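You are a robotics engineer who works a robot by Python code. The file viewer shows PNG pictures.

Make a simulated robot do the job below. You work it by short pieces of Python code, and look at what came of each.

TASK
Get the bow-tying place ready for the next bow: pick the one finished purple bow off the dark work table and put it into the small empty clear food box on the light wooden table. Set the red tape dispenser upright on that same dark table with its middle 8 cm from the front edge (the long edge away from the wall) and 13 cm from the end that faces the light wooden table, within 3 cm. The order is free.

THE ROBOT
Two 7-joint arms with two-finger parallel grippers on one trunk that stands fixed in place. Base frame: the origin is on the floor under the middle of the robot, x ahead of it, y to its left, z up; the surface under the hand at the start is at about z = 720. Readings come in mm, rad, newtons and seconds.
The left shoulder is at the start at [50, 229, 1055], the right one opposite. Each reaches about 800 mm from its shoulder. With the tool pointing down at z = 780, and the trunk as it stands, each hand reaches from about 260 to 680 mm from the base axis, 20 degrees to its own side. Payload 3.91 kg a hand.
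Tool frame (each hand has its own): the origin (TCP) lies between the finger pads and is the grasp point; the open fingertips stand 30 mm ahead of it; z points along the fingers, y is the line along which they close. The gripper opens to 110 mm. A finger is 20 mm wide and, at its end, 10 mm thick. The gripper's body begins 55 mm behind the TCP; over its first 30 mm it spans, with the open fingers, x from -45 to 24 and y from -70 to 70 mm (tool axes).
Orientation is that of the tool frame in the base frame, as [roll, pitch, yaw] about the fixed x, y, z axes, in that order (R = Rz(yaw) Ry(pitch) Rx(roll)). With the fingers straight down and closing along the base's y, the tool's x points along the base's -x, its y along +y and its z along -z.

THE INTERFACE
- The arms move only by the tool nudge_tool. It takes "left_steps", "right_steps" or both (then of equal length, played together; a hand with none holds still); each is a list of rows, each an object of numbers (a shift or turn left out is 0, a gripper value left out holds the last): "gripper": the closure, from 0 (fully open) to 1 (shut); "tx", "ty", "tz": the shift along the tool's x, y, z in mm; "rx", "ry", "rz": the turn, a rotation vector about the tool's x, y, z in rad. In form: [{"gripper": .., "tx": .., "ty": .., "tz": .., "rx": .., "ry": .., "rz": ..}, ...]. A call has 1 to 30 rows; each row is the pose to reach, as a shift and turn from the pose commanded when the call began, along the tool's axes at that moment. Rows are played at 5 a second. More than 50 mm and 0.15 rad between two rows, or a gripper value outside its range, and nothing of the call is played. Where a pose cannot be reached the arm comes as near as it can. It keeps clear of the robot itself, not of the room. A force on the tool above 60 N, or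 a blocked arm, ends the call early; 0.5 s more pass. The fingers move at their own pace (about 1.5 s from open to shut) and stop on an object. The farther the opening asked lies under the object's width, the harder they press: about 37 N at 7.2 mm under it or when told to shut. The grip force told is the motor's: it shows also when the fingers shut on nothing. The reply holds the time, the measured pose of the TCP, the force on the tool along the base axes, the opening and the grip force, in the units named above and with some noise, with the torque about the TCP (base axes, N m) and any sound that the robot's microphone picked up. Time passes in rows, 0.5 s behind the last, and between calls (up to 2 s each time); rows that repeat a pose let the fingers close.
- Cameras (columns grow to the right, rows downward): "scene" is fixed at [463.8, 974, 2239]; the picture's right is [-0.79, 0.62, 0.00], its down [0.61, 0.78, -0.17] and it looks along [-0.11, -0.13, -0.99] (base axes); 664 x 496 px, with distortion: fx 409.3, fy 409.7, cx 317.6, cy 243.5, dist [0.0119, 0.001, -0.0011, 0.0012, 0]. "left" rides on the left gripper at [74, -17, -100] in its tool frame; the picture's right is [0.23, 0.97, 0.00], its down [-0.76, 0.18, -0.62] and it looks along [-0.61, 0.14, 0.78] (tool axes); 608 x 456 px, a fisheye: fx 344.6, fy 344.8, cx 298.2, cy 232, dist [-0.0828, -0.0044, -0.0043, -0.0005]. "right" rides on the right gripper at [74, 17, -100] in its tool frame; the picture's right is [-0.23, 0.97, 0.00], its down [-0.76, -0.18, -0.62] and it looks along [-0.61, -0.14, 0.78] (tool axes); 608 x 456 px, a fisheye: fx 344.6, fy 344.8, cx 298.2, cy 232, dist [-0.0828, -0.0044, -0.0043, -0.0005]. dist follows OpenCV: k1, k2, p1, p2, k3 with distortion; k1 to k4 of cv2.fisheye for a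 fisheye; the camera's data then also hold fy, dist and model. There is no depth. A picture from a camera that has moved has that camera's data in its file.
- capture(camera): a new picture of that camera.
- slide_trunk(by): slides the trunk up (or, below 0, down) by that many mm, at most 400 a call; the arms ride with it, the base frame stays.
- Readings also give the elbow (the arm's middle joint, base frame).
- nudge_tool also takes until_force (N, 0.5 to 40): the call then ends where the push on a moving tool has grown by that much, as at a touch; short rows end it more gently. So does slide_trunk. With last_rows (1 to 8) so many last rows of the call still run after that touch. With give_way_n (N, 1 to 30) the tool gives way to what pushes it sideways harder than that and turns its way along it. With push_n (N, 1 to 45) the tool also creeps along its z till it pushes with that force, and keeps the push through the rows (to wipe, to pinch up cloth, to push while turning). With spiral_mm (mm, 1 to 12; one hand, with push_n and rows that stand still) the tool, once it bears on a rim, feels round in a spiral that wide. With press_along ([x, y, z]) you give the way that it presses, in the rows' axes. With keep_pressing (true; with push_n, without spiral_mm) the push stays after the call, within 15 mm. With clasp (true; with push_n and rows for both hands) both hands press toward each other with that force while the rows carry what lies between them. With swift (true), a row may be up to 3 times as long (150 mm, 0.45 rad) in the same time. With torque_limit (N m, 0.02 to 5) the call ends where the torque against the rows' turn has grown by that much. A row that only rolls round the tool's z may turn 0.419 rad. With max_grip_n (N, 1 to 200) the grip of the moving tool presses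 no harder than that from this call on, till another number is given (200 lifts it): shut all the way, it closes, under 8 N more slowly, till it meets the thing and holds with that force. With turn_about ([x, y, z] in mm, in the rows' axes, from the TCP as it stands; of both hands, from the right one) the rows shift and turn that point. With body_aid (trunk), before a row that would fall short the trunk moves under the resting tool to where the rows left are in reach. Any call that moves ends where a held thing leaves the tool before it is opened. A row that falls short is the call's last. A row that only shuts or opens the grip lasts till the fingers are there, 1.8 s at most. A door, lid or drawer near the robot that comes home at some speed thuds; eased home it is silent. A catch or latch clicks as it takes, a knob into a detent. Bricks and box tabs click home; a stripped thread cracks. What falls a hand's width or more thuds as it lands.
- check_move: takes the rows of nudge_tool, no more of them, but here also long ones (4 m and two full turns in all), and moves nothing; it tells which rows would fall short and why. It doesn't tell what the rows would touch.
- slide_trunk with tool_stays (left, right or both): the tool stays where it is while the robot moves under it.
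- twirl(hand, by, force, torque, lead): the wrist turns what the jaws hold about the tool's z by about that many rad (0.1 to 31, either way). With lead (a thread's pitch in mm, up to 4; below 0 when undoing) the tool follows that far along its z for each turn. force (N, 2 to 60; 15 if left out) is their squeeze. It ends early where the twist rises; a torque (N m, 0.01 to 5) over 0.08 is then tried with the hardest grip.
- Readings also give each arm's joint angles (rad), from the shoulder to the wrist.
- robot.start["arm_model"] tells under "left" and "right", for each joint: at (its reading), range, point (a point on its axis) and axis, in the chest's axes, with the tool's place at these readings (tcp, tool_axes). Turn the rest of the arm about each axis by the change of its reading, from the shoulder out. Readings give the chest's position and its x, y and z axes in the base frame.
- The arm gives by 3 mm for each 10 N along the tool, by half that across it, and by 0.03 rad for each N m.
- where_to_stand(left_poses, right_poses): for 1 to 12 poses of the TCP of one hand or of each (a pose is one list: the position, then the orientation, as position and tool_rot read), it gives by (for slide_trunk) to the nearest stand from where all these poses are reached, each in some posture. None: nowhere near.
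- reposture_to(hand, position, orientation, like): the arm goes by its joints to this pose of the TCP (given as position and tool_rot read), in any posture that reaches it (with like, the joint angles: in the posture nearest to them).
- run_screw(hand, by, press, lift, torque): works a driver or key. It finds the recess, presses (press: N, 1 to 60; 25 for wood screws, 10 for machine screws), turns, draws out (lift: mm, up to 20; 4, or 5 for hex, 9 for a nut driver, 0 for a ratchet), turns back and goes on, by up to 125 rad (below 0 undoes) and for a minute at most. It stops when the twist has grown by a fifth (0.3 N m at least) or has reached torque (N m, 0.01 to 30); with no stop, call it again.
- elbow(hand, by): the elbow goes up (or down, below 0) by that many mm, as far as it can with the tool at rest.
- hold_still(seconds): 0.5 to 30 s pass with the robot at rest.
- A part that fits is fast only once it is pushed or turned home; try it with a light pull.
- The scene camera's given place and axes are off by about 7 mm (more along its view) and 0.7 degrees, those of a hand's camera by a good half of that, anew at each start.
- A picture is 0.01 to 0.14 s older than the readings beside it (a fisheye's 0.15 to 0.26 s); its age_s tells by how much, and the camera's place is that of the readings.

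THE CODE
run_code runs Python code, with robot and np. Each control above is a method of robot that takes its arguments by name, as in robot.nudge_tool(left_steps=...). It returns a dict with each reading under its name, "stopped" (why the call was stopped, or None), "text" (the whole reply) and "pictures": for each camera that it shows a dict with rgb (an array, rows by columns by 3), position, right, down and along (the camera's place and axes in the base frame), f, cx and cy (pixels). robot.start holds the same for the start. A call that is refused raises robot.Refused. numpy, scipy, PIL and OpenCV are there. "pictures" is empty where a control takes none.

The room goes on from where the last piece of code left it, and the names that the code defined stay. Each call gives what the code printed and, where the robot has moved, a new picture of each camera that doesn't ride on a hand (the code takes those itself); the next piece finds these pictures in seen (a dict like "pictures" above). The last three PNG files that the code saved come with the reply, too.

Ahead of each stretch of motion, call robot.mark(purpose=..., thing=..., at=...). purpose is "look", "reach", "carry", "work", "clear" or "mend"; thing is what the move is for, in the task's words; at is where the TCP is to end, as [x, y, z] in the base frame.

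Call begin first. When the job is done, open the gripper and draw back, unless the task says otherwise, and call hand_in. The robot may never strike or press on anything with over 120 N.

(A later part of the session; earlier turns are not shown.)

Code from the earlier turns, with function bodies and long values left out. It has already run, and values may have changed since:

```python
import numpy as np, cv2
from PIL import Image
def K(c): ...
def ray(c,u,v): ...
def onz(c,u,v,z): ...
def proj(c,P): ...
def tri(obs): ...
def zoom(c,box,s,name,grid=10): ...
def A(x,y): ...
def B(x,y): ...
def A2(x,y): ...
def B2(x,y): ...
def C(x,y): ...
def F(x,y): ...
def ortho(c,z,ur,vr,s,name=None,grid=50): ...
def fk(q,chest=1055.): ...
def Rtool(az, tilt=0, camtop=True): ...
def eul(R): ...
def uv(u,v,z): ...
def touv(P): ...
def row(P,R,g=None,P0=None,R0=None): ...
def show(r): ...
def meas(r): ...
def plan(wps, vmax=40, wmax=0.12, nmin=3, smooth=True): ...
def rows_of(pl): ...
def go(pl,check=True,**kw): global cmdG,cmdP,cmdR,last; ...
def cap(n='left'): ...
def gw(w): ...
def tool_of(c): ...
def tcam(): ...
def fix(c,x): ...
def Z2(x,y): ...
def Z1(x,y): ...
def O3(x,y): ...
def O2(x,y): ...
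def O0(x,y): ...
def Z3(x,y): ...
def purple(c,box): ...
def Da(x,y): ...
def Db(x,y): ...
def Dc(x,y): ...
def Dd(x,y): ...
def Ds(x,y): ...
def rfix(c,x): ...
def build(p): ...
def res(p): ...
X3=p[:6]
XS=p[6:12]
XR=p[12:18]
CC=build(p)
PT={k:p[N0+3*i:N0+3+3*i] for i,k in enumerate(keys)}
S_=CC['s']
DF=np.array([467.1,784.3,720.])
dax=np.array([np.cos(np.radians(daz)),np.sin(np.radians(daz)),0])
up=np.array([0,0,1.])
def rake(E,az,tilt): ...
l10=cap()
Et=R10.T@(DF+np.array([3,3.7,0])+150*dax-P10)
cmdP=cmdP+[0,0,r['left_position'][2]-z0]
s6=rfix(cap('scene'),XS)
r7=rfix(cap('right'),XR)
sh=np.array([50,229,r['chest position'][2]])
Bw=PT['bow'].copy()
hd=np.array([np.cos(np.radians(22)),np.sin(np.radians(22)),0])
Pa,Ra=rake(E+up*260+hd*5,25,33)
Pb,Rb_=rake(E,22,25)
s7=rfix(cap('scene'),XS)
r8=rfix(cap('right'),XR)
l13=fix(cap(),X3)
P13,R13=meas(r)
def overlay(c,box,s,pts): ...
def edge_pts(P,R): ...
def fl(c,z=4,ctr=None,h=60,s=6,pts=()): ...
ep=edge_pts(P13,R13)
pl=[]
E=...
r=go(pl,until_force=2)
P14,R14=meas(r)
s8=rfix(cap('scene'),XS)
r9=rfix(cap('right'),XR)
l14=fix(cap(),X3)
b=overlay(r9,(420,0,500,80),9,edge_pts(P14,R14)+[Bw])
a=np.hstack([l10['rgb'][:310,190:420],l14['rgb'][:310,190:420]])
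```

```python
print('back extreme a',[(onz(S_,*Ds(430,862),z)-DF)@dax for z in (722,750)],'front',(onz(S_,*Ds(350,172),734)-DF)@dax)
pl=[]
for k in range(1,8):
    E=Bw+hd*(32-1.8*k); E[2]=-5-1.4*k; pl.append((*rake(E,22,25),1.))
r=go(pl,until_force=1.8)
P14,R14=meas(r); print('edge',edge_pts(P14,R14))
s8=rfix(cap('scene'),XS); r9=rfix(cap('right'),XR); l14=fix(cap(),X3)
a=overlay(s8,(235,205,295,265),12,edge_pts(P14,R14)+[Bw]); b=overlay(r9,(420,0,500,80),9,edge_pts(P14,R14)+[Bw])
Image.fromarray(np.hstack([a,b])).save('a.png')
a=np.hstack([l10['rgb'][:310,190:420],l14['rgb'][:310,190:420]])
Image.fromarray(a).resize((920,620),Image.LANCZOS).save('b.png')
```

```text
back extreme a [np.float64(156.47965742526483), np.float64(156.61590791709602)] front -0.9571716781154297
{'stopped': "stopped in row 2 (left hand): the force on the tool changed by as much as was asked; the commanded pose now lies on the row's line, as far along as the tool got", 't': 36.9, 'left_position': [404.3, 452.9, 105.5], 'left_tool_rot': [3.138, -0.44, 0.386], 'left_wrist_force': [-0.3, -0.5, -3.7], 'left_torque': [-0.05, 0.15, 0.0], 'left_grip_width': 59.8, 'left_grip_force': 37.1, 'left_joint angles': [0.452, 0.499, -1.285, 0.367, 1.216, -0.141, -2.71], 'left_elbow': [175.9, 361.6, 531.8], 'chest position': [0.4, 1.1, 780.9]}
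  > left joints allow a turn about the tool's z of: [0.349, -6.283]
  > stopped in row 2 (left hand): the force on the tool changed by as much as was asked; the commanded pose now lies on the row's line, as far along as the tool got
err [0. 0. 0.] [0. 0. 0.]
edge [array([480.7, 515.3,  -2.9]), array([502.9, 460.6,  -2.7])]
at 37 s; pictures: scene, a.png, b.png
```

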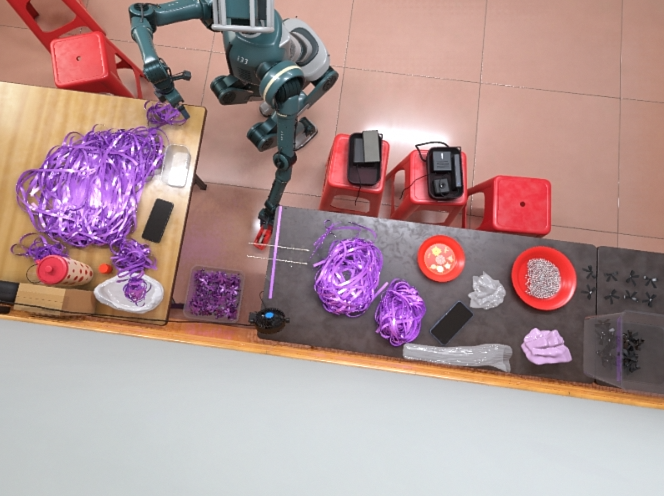

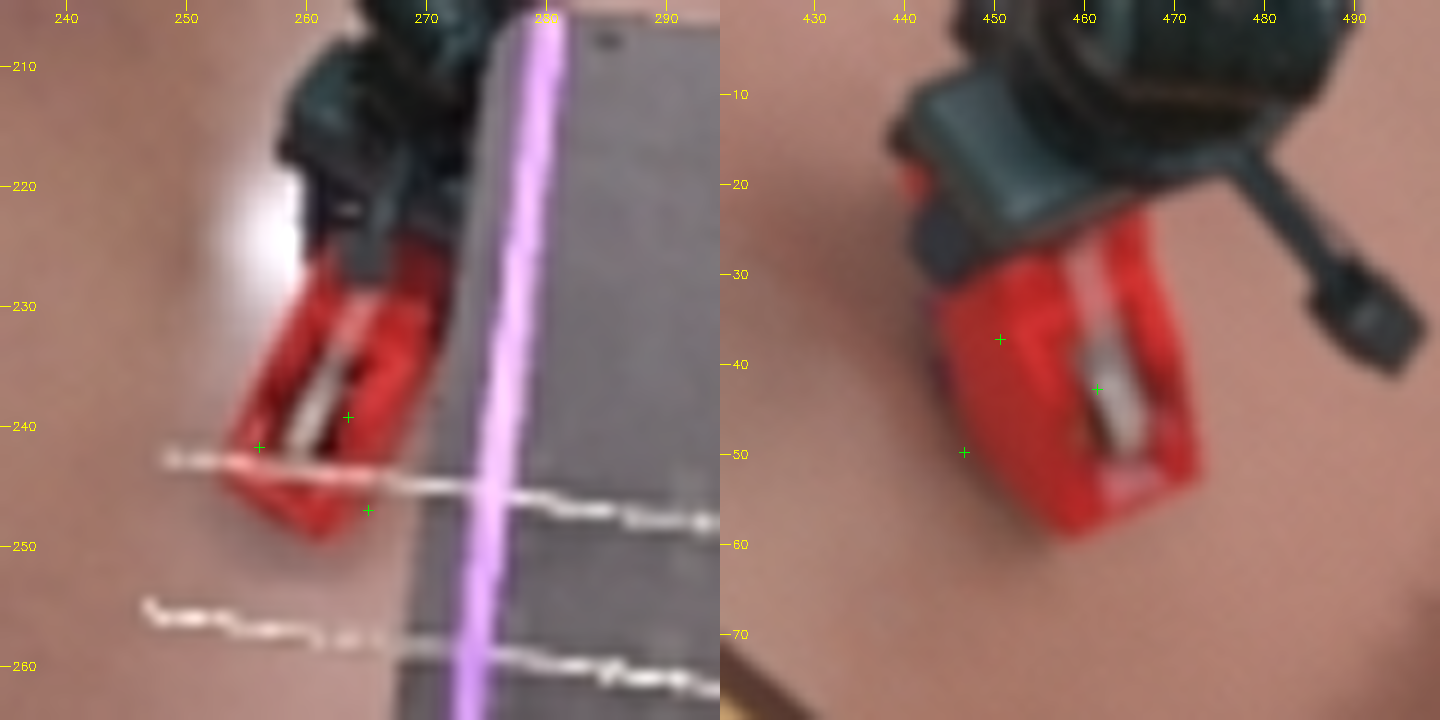

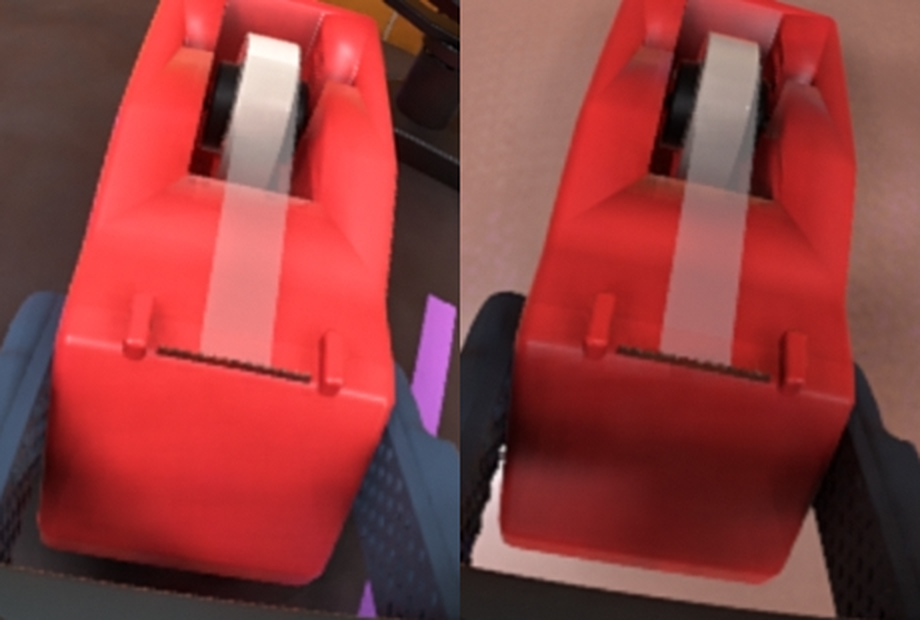

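```python
def rake_pose(d,tilt):
    E=Bw+hd*d; E[2]=-4.5+1.0+(25-tilt)/20*1.5
    return (*rake(E,22,tilt),1.)
ds=[30,25,17,6,-8,-24,-40,-56,-70,-81,-88,-90]
pl=[rake_pose(d,np.interp(-d,[-32,90],[25,7])) for d in ds]
print([round(np.linalg.norm(P-190*R[:,2]-sh)) for P,R,_ in pl])
r=go(pl)
P15,R15=meas(r); print('edge',edge_pts(P15,R15))
s9=rfix(cap('scene'),XS); r10=rfix(cap('right'),XR); l15=fix(cap(),X3)
a=overlay(s9,(235,185,305,255),10,edge_pts(P15,R15)+[Bw]); b=overlay(r10,(390,0,490,70),10,edge_pts(P15,R15)+[Bw])
Image.fromarray(np.hstack([a,b])).save('a.png')
Image.fromarray(l15['rgb']).resize((1216,912),Image.LANCZOS).save('b.png')
```

```text
[607, 604, 600, 595, 589, 582, 575, 570, 565, 562, 560, 559]
{'stopped': None, 't': 40.0, 'left_position': [327.6, 424.4, 130.4], 'left_tool_rot': [3.141, -0.124, 0.385], 'left_wrist_force': [-0.3, 0.7, -2.1], 'left_torque': [-0.04, 0.04, 0.0], 'left_grip_width': 59.8, 'left_grip_force': 36.5, 'left_joint angles': [0.407, 0.794, -1.363, 0.942, 1.063, -0.496, -2.375], 'left_elbow': [145.6, 435.0, 575.5], 'chest position': [0.1, 0.9, 782.1]}
  > left joints allow a turn about the tool's z of: [0.698, -5.76]
err [0.8 2.3 0.2] [ 0.1 -1.9  1. ]
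edge [array([368.4, 472.7,  -1.9]), array([390.5, 418. ,  -1.8])]
at 40 s; pictures: scene, a.png, b.png
```

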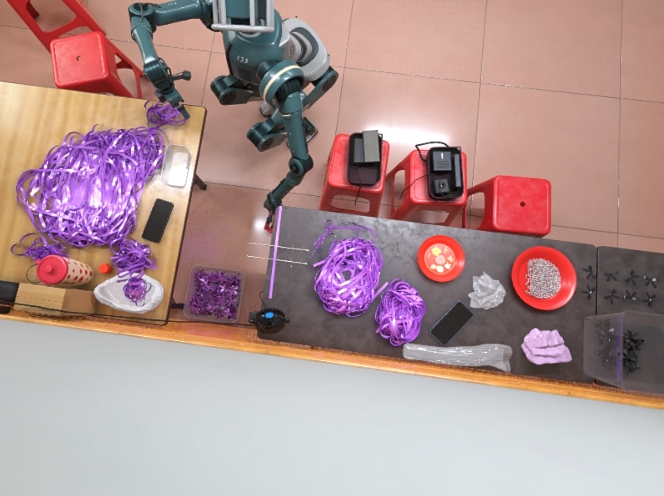

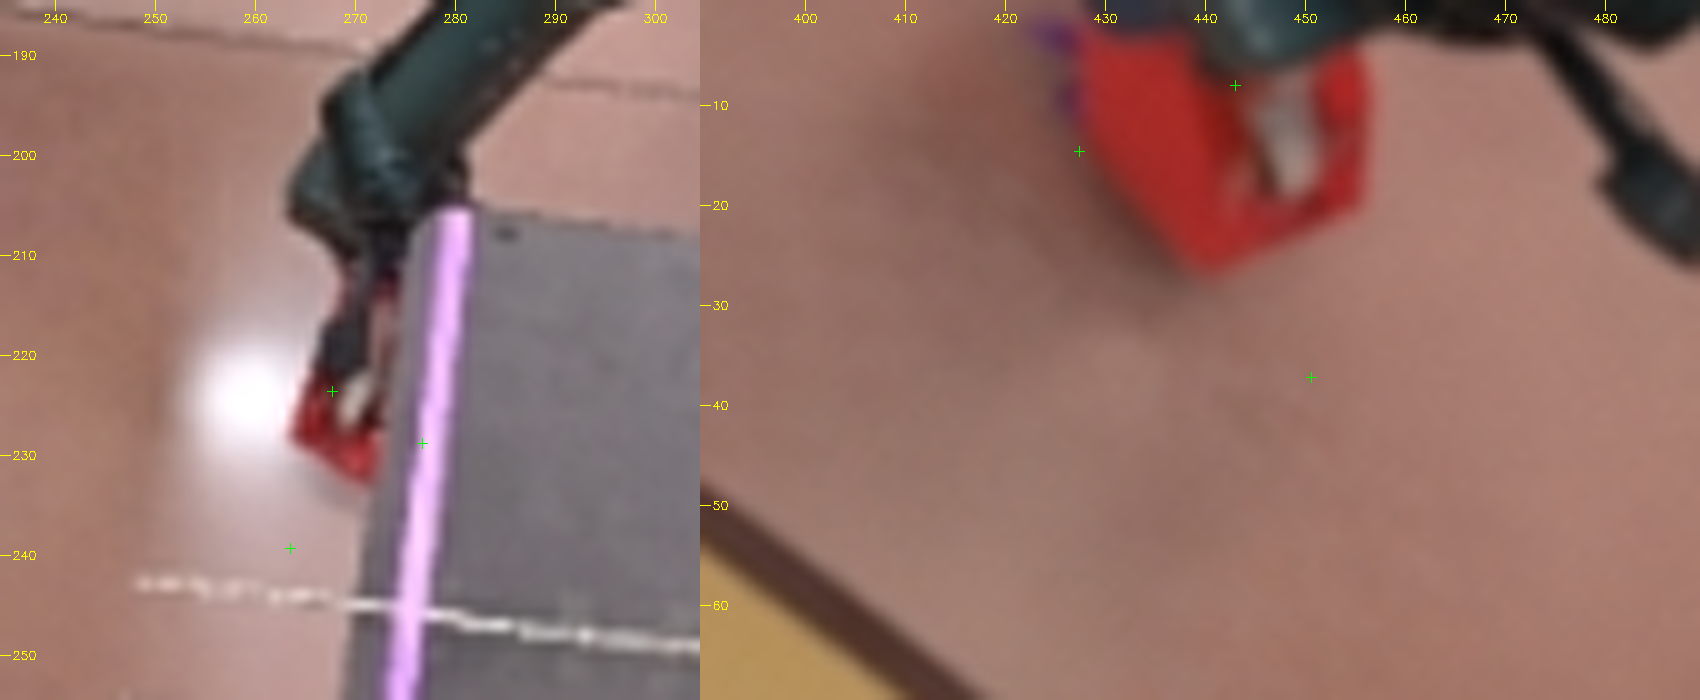

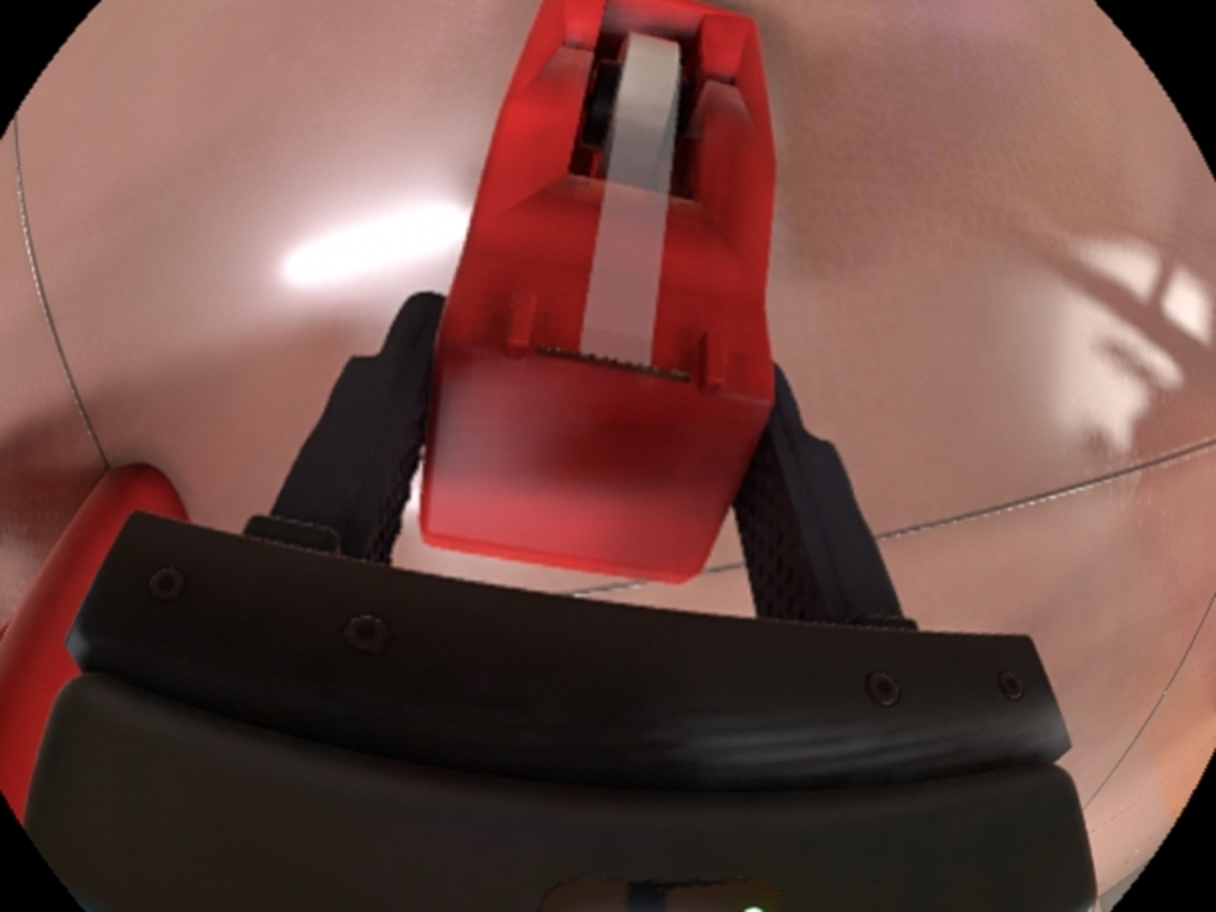

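```python
print('stool foot',onz(l15,*F(140,468),0),touv(onz(l15,*F(140,468),0)),touv(onz(l15,*F(190,520),0)))
print('stool top corner near table',tri([(CC['l6'],*F(207,243)),(S_,328.5,184.5)]), tri([(CC['l6'],*F(64,355)),(S_,335,135)]),tri([(CC['l3'],*F(60,333)),(S_,335,135)]))
for o in ([(CC['l6'],*F(64,355)),(S_,335,135)],[(CC['l6'],*F(207,243)),(S_,328.5,184.5)]): print(touv(tri(o)[0]))
print('bow bits',[onz(r10,390+(x-700)/10-.5,y/10-.5,4) for x,y in ((1040,35),(1068,100))])
print('knee',[onz(s9,262,137,z) for z in (250,300,350)])
def clear_check(seq):
    print(robot.check_move(left_steps=[row(P,R) for P,R,_ in seq])['text'])
for tl in (7,0,-5):
    clear_check([rake_pose(d,np.interp(-d,[90,285],[7,tl])) for d in (-120,-160,-200,-240,-270,-285,-300)])
zoom(s9,(220,60,400,240),6,'a.png',20);
```

```text
stool foot [135.4 558.4   0. ] [299.1 490.6   0. ] [282.4 456.2  -0. ]
stool top corner near table (array([ 91. , 551.4, 468. ]), [10.7, 10.7]) (array([-90.2, 388.4, 450.4]), [0.9, 0.9]) (array([-89.5, 390.4, 454.7]), [1.8, 1.8])
[338.4 210.8 450.4]
[325.6 454.2 468. ]
bow bits [array([352.9, 411.1,   4. ]), array([373.7, 415.4,   4. ])]
knee [array([150.1,  99.3, 250. ]), array([158. , 121.4, 300. ]), array([165.9, 143.5, 350. ])]
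every row is in reach
every row is in reach
every row is in reach
at 40 s; pictures: scene, a.png
```

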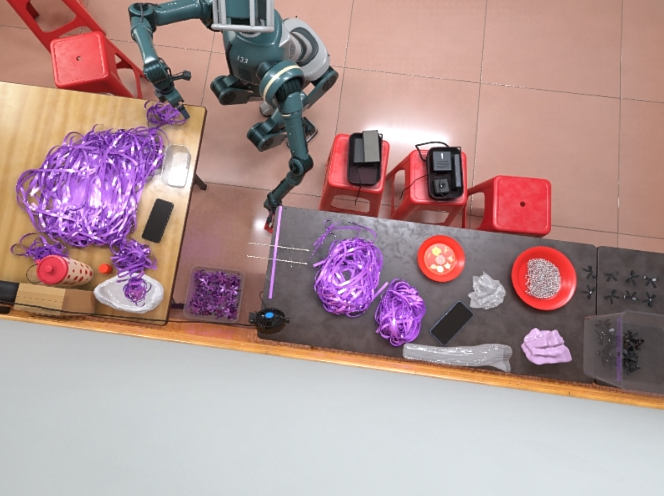

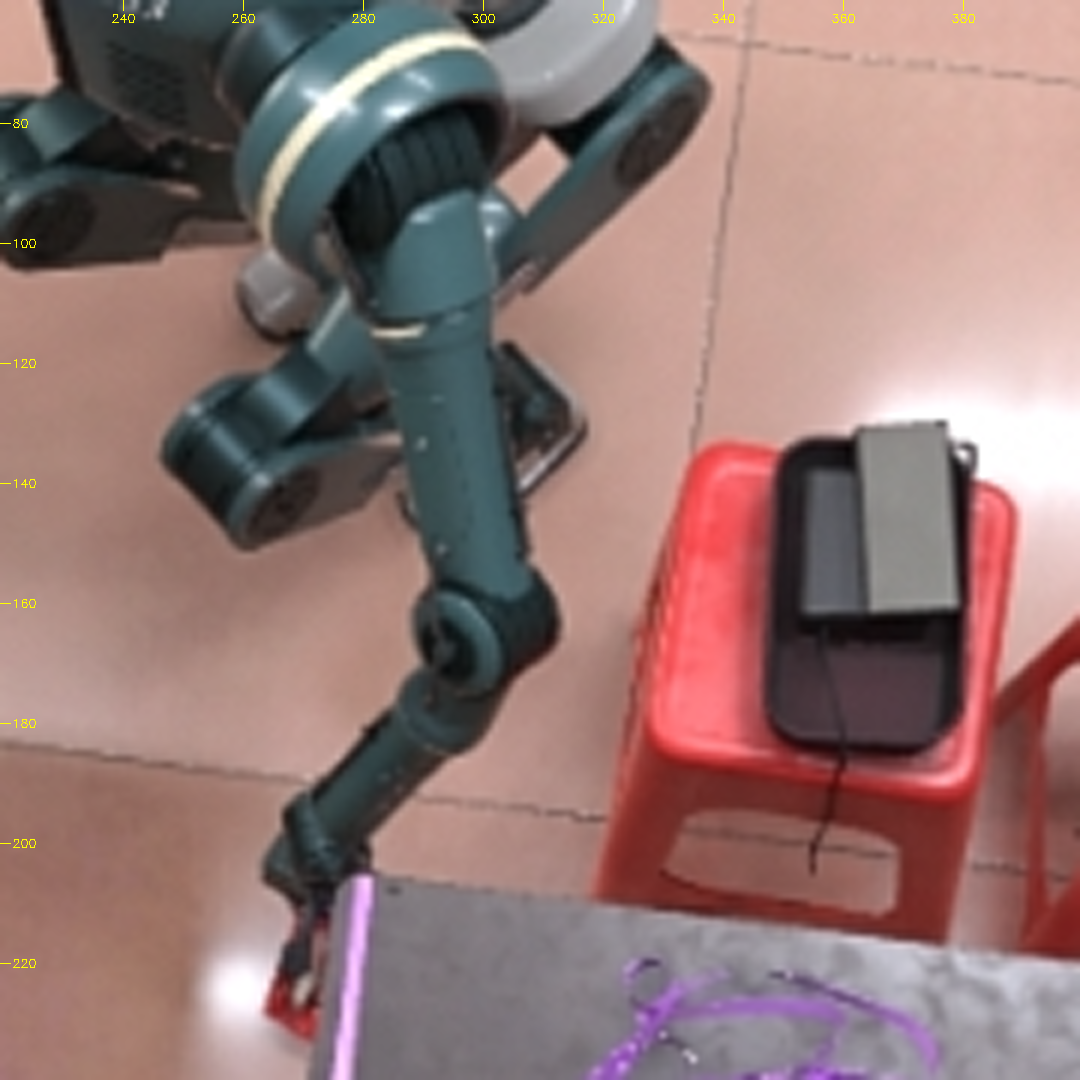

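```python
ds=[-94,-103,-117,-135,-155,-176,-197,-217,-236,-252,-264,-272,-275]
pl=[]
for d in ds:
    P,R,g=rake_pose(d,7); pl.append((P+up*0.7,R,g))
r=go(pl)
P16,R16=meas(r); print('edge',edge_pts(P16,R16))
s10=rfix(cap('scene'),XS); l16=fix(cap(),X3)
overlay(s10,(235,130,335,255),8,edge_pts(P16,R16)+[Bw])
Image.fromarray(l16['rgb']).resize((1216,912),Image.LANCZOS).save('b.png')
```

```text
{'stopped': None, 't': 43.0, 'left_position': [156.9, 355.8, 129.4], 'left_tool_rot': [3.141, -0.122, 0.387], 'left_wrist_force': [0.4, -0.3, -3.9], 'left_torque': [-0.02, 0.08, 0.03], 'left_grip_width': 59.8, 'left_grip_force': 36.7, 'left_joint angles': [-0.054, 0.92, -1.21, 1.435, 0.208, -0.565, -1.585], 'left_elbow': [44.1, 464.2, 581.5], 'chest position': [-0.0, 0.9, 782.1]}
  > left joints allow a turn about the tool's z of: [1.745, -2.967]
err [ 1.6  3.  -1.5] [-0.6 -0.1  3. ]
edge [array([197.3, 404. ,  -3. ]), array([219.6, 349.4,  -2.9])]
at 43 s; pictures: scene, a.png, b.png
```

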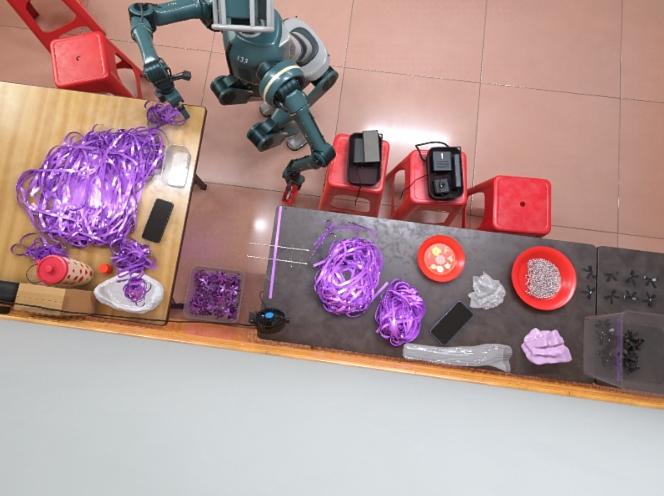

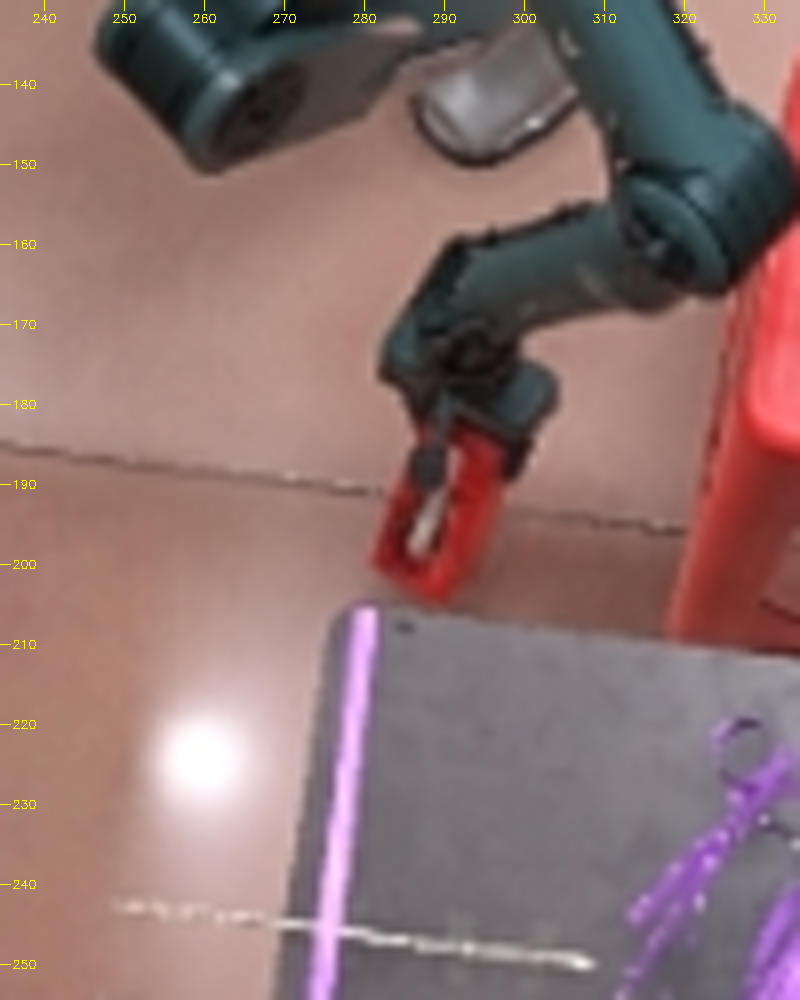

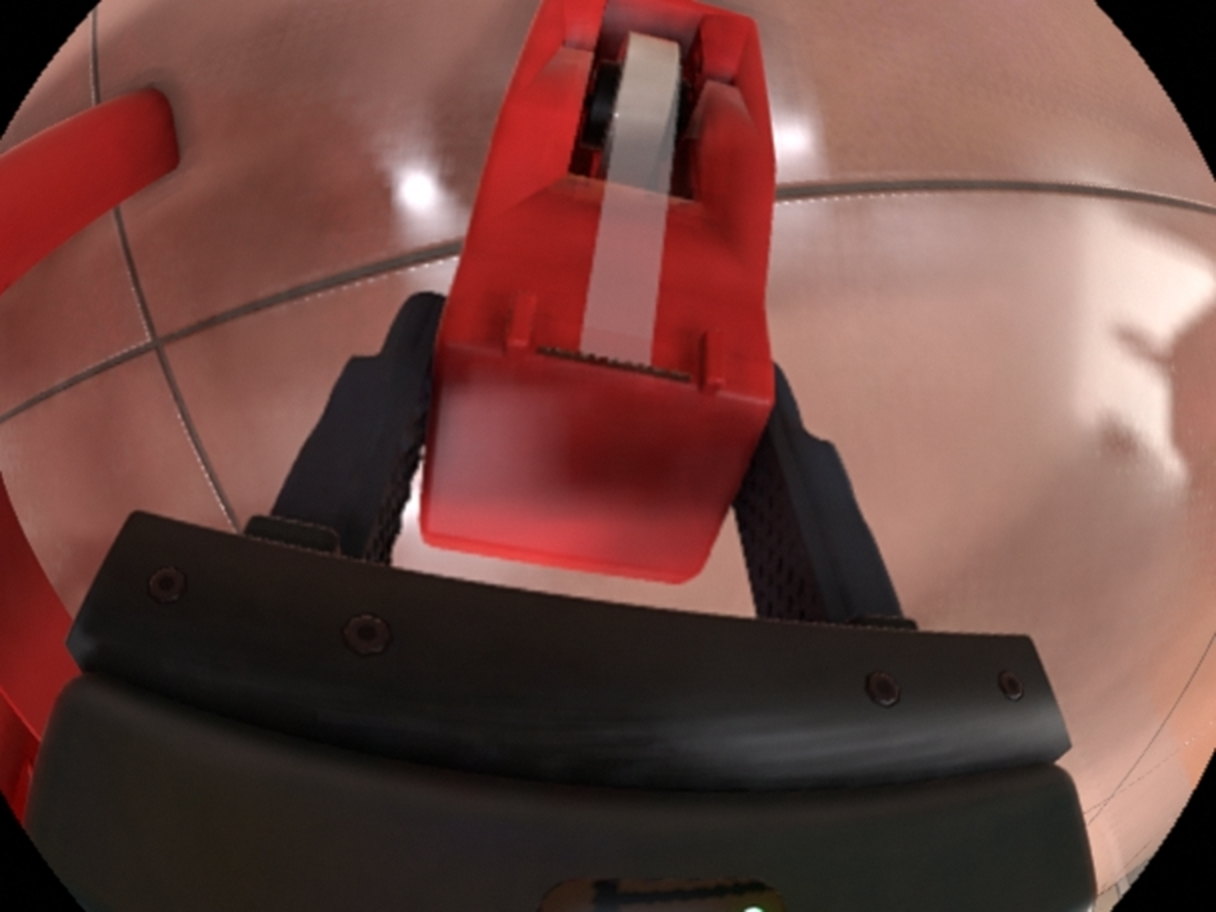

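```python
for c,pts_ in ((CC['l2'],[(300,103),(500,100),(800,98)]),):
    print('front',[touv(onz(c,*O2(*q),720)) for q in pts_]); print('end',[touv(onz(c,*O2(*q),720)) for q in [(82,200),(85,560),(91,820)]])
print('front l3',[touv(onz(CC['l3'],*O3(*q),720)) for q in [(280,107),(500,115),(800,125)]],'end',[touv(onz(CC['l3'],*O3(*q),720)) for q in [(103,400),(92,700),(78,1100)]])
print('ribbon end',[touv(onz(CC['l3'],*O3(*q),z)) for q in [(718,664),(736,668)] for z in (722,730)])
robot.mark(purpose='carry',thing='red tape dispenser',at=[263,650,755])
pl=plan([(cmdP+hd*28+up*18,Rtool(22,8),1.),(np.array([300,410,270.]),Rtool(25,18),1.),(np.array([400,445,480.]),Rtool(29,35),1.)],vmax=38)
print(len(pl)); r=go(pl)
s11=rfix(cap('scene'),XS); l17=fix(cap(),X3)
zoom(s11,(235,130,335,255),8,'a.png')
Image.fromarray(l17['rgb']).resize((1216,912),Image.LANCZOS).save('b.png')
```

```text
front [array([206.1, 637.7, 720. ]), array([256.8, 637.3, 720. ]), array([333.1, 637.3, 720. ])]
end [array([150.8, 661.9, 720. ]), array([150.6, 753.4, 720. ]), array([151.4, 819.9, 720. ])]
front l3 [array([194.2, 638.7, 720. ]), array([249.7, 639.1, 720. ]), array([325.6, 639.3, 720. ])] end [array([152.4, 714. , 720. ]), array([152.5, 789.3, 720. ]), array([152.6, 888.7, 720. ])]
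ribbon end [array([309.1, 775.5, 722. ]), array([310.4, 773.2, 730. ]), array([313.6, 776.4, 722. ]), array([314.6, 774. , 730. ])]
14
{'stopped': None, 't': 46.1, 'left_position': [400.6, 446.3, 479.4], 'left_tool_rot': [-3.139, -0.606, 0.501], 'left_wrist_force': [0.1, -0.3, -4.0], 'left_torque': [-0.13, 0.17, 0.01], 'left_grip_width': 59.8, 'left_grip_force': 37.0, 'left_joint angles': [0.403, 1.52, -0.908, 2.101, 0.592, -0.995, -1.688], 'left_elbow': [75.2, 535.5, 756.2], 'chest position': [0.1, 1.0, 782.1]}
  > left joints allow a turn about the tool's z of: [1.222, -4.712]
err [ 0.6  1.3 -0.6] [-0.5  5.3 -3.7]
at 46 s; pictures: scene, a.png, b.png
```

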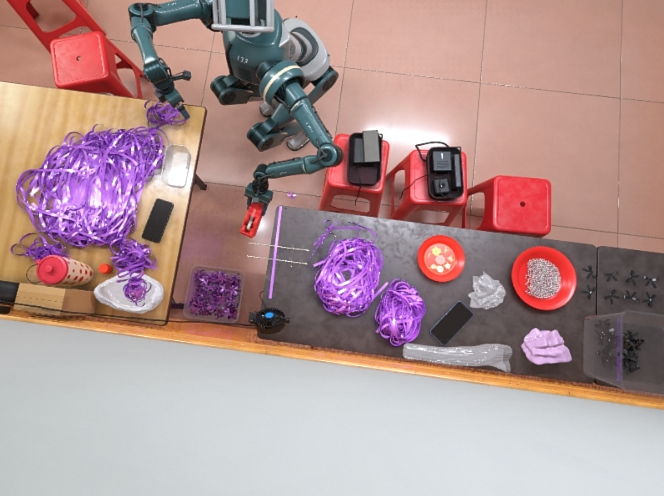

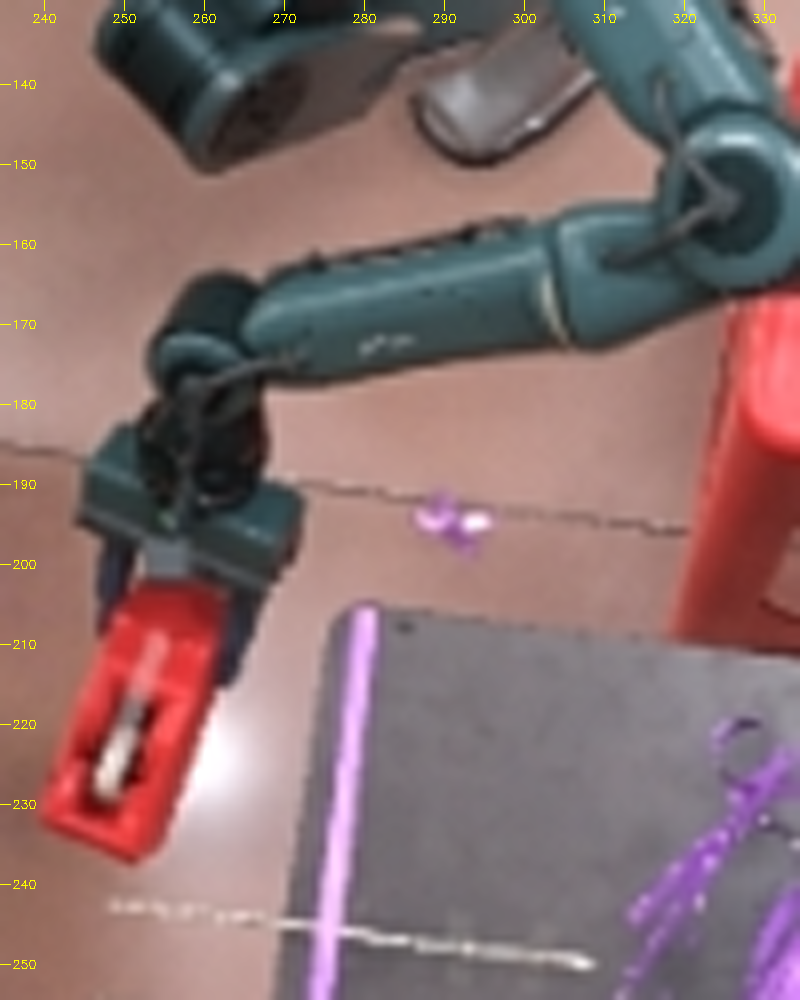

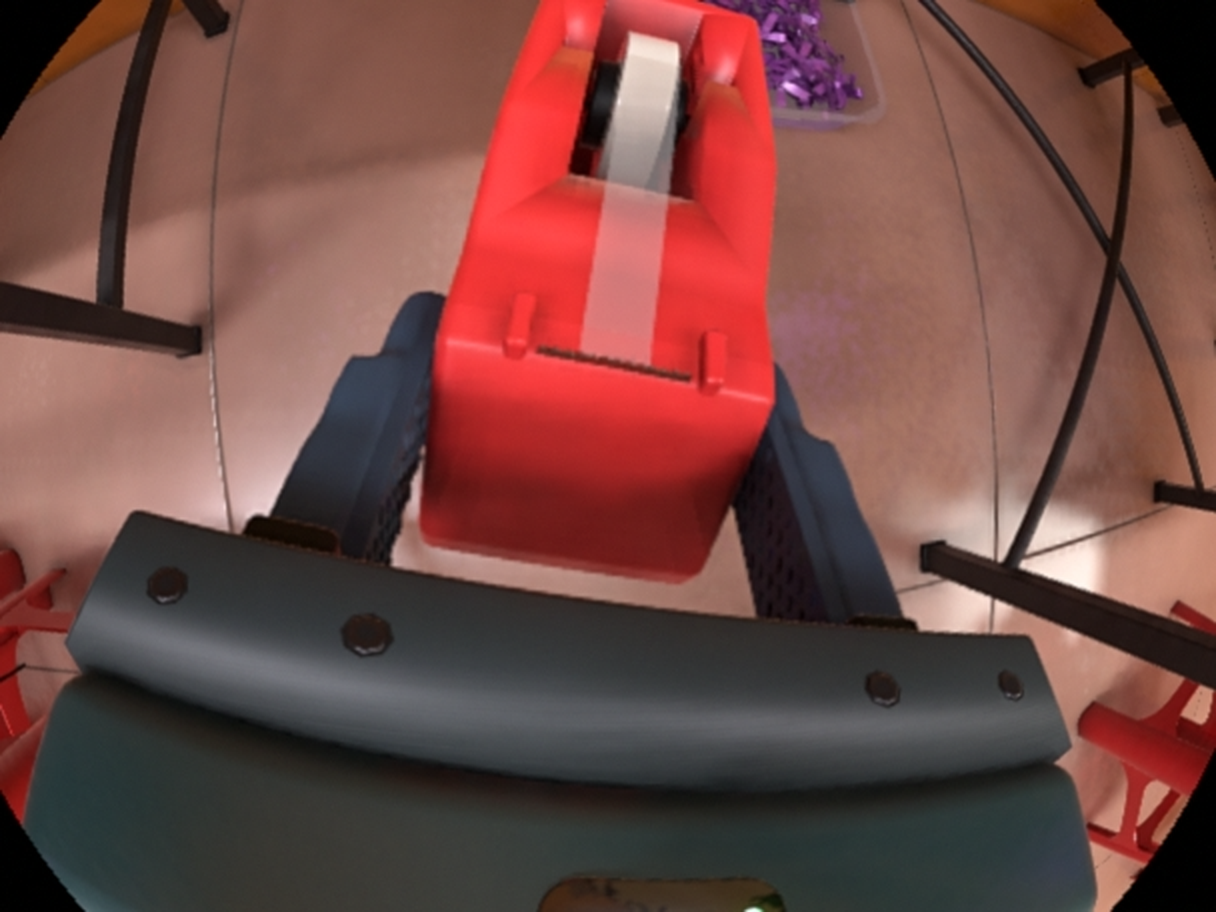

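```python
Bw2=onz(s11,291.2,194.7,4); print('bow',Bw2,np.hypot(*(Bw2[:2]-[50,229])))
Pt=uv(275,646.7,754.8); Rt=Rtool(45,60.5)
robot.mark(purpose='carry',thing='red tape dispenser',at=[float(x) for x in Pt])
pl=plan([(np.array([442,463,690.]),Rtool(30,52),1.),(np.array([425,490,805.]),Rtool(33,60),1.),(np.array([345,585,812.]),Rtool(41,60.5),1.),(Pt+up*22,Rt,1.)],vmax=38)
print(len(pl)); r=go(pl)
s12=rfix(cap('scene'),XS); l18=fix(cap(),X3)
a=cv2.resize(l18['rgb'],None,fx=2,fy=2,interpolation=cv2.INTER_CUBIC)
for k in ('spot','rib1','rib2','rod1in','rod2in','t1','t2','t3','t4','t8','rod1out'):
    q=proj(l18,PT[k])[0]; Q=(int(q[0]*2+1),int(q[1]*2+1)); cv2.drawMarker(a,Q,(0,255,0),0,12,1); cv2.putText(a,k,Q,0,.5,(0,255,0),1)
Image.fromarray(a).save('a.png')
ortho(s12,760,(100,420),(560,900),3,'b.png');
```

```text
bow [186.6 367.5   4. ] 194.54069628696365
18
{'stopped': None, 't': 50.9, 'left_position': [266.4, 653.9, 776.3], 'left_tool_rot': [-3.141, -1.053, 0.781], 'left_wrist_force': [0.6, -0.8, -3.8], 'left_torque': [-0.18, 0.17, 0.01], 'left_grip_width': 59.8, 'left_grip_force': 37.2, 'left_joint angles': [1.14, 2.384, -1.134, 2.115, 1.096, -0.717, -2.168], 'left_elbow': [-139.5, 454.5, 879.4], 'chest position': [0.1, 1.0, 781.9]}
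  > left joints allow a turn about the tool's z of: [1.222, -5.934]
err [ 3.6  2.2 -0.5] [-1.9  2.3 -3.9]
at 51 s; pictures: scene, a.png, b.png
```

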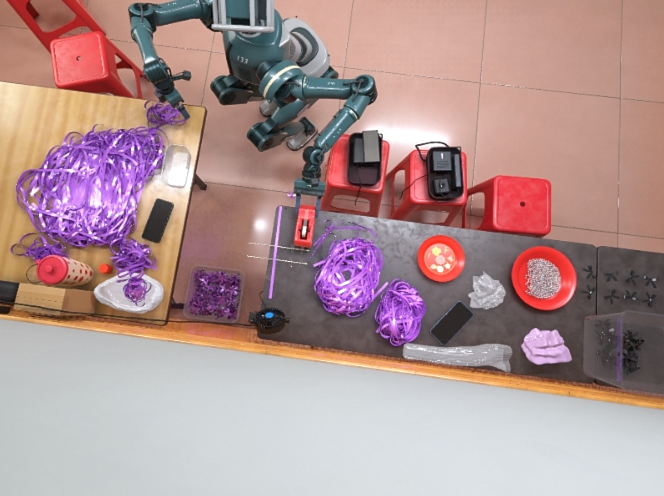

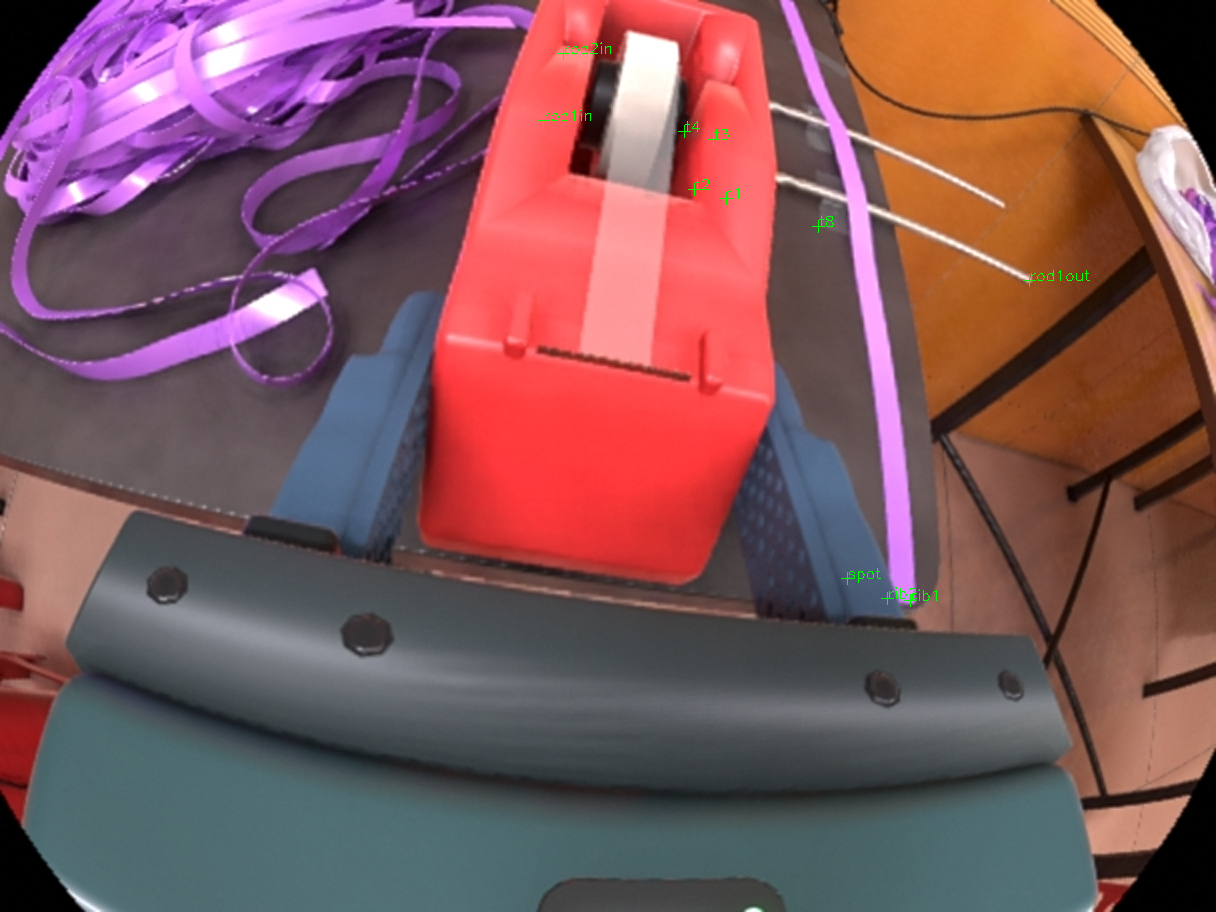

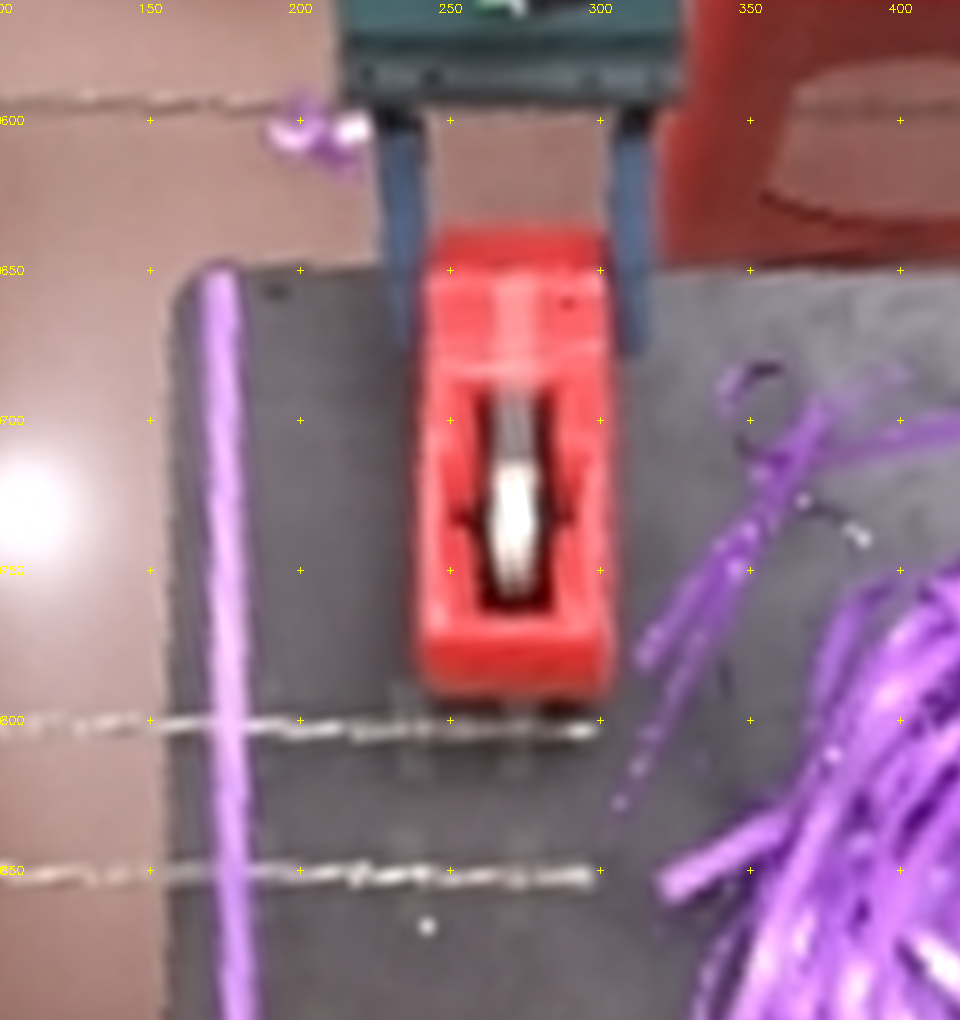

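```python
Pt=uv(276,645,754.8)
pl=[(Pt+up*h,Rt,1.) for h in (17,12,7,4,2,0.5,-1,-2.5,-4,-5.5)]
r=go(pl,until_force=3.5)
print(touv(meas(r)[0]))
s13=rfix(cap('scene'),XS); l19=fix(cap(),X3)
Image.fromarray(l19['rgb']).resize((1216,912),Image.LANCZOS).save('a.png')
ortho(s13,724,(100,420),(560,900),3,'b.png');
```

```text
{'stopped': "stopped in row 9 (left hand): the force on the tool changed by as much as was asked; the commanded pose now lies on the row's line, as far along as the tool got", 't': 53.1, 'left_position': [263.6, 652.2, 753.3], 'left_tool_rot': [3.141, -1.054, 0.786], 'left_wrist_force': [0.2, -0.3, -2.7], 'left_torque': [-0.16, 0.13, 0.05], 'left_grip_width': 59.8, 'left_grip_force': 37.2, 'left_joint angles': [1.183, 2.379, -1.223, 2.143, 0.997, -0.698, -2.112], 'left_elbow': [-143.2, 457.2, 868.7], 'chest position': [0.8, 0.3, 783.1]}
  > left joints allow a turn about the tool's z of: [1.571, -5.934]
  > stopped in row 9 (left hand): the force on the tool changed by as much as was asked; the commanded pose now lies on the row's line, as far along as the tool got
err [0. 0. 0.] [0. 0. 0.]
[274.8 647.6 753.3]
at 53 s; pictures: scene, a.png, b.png
```

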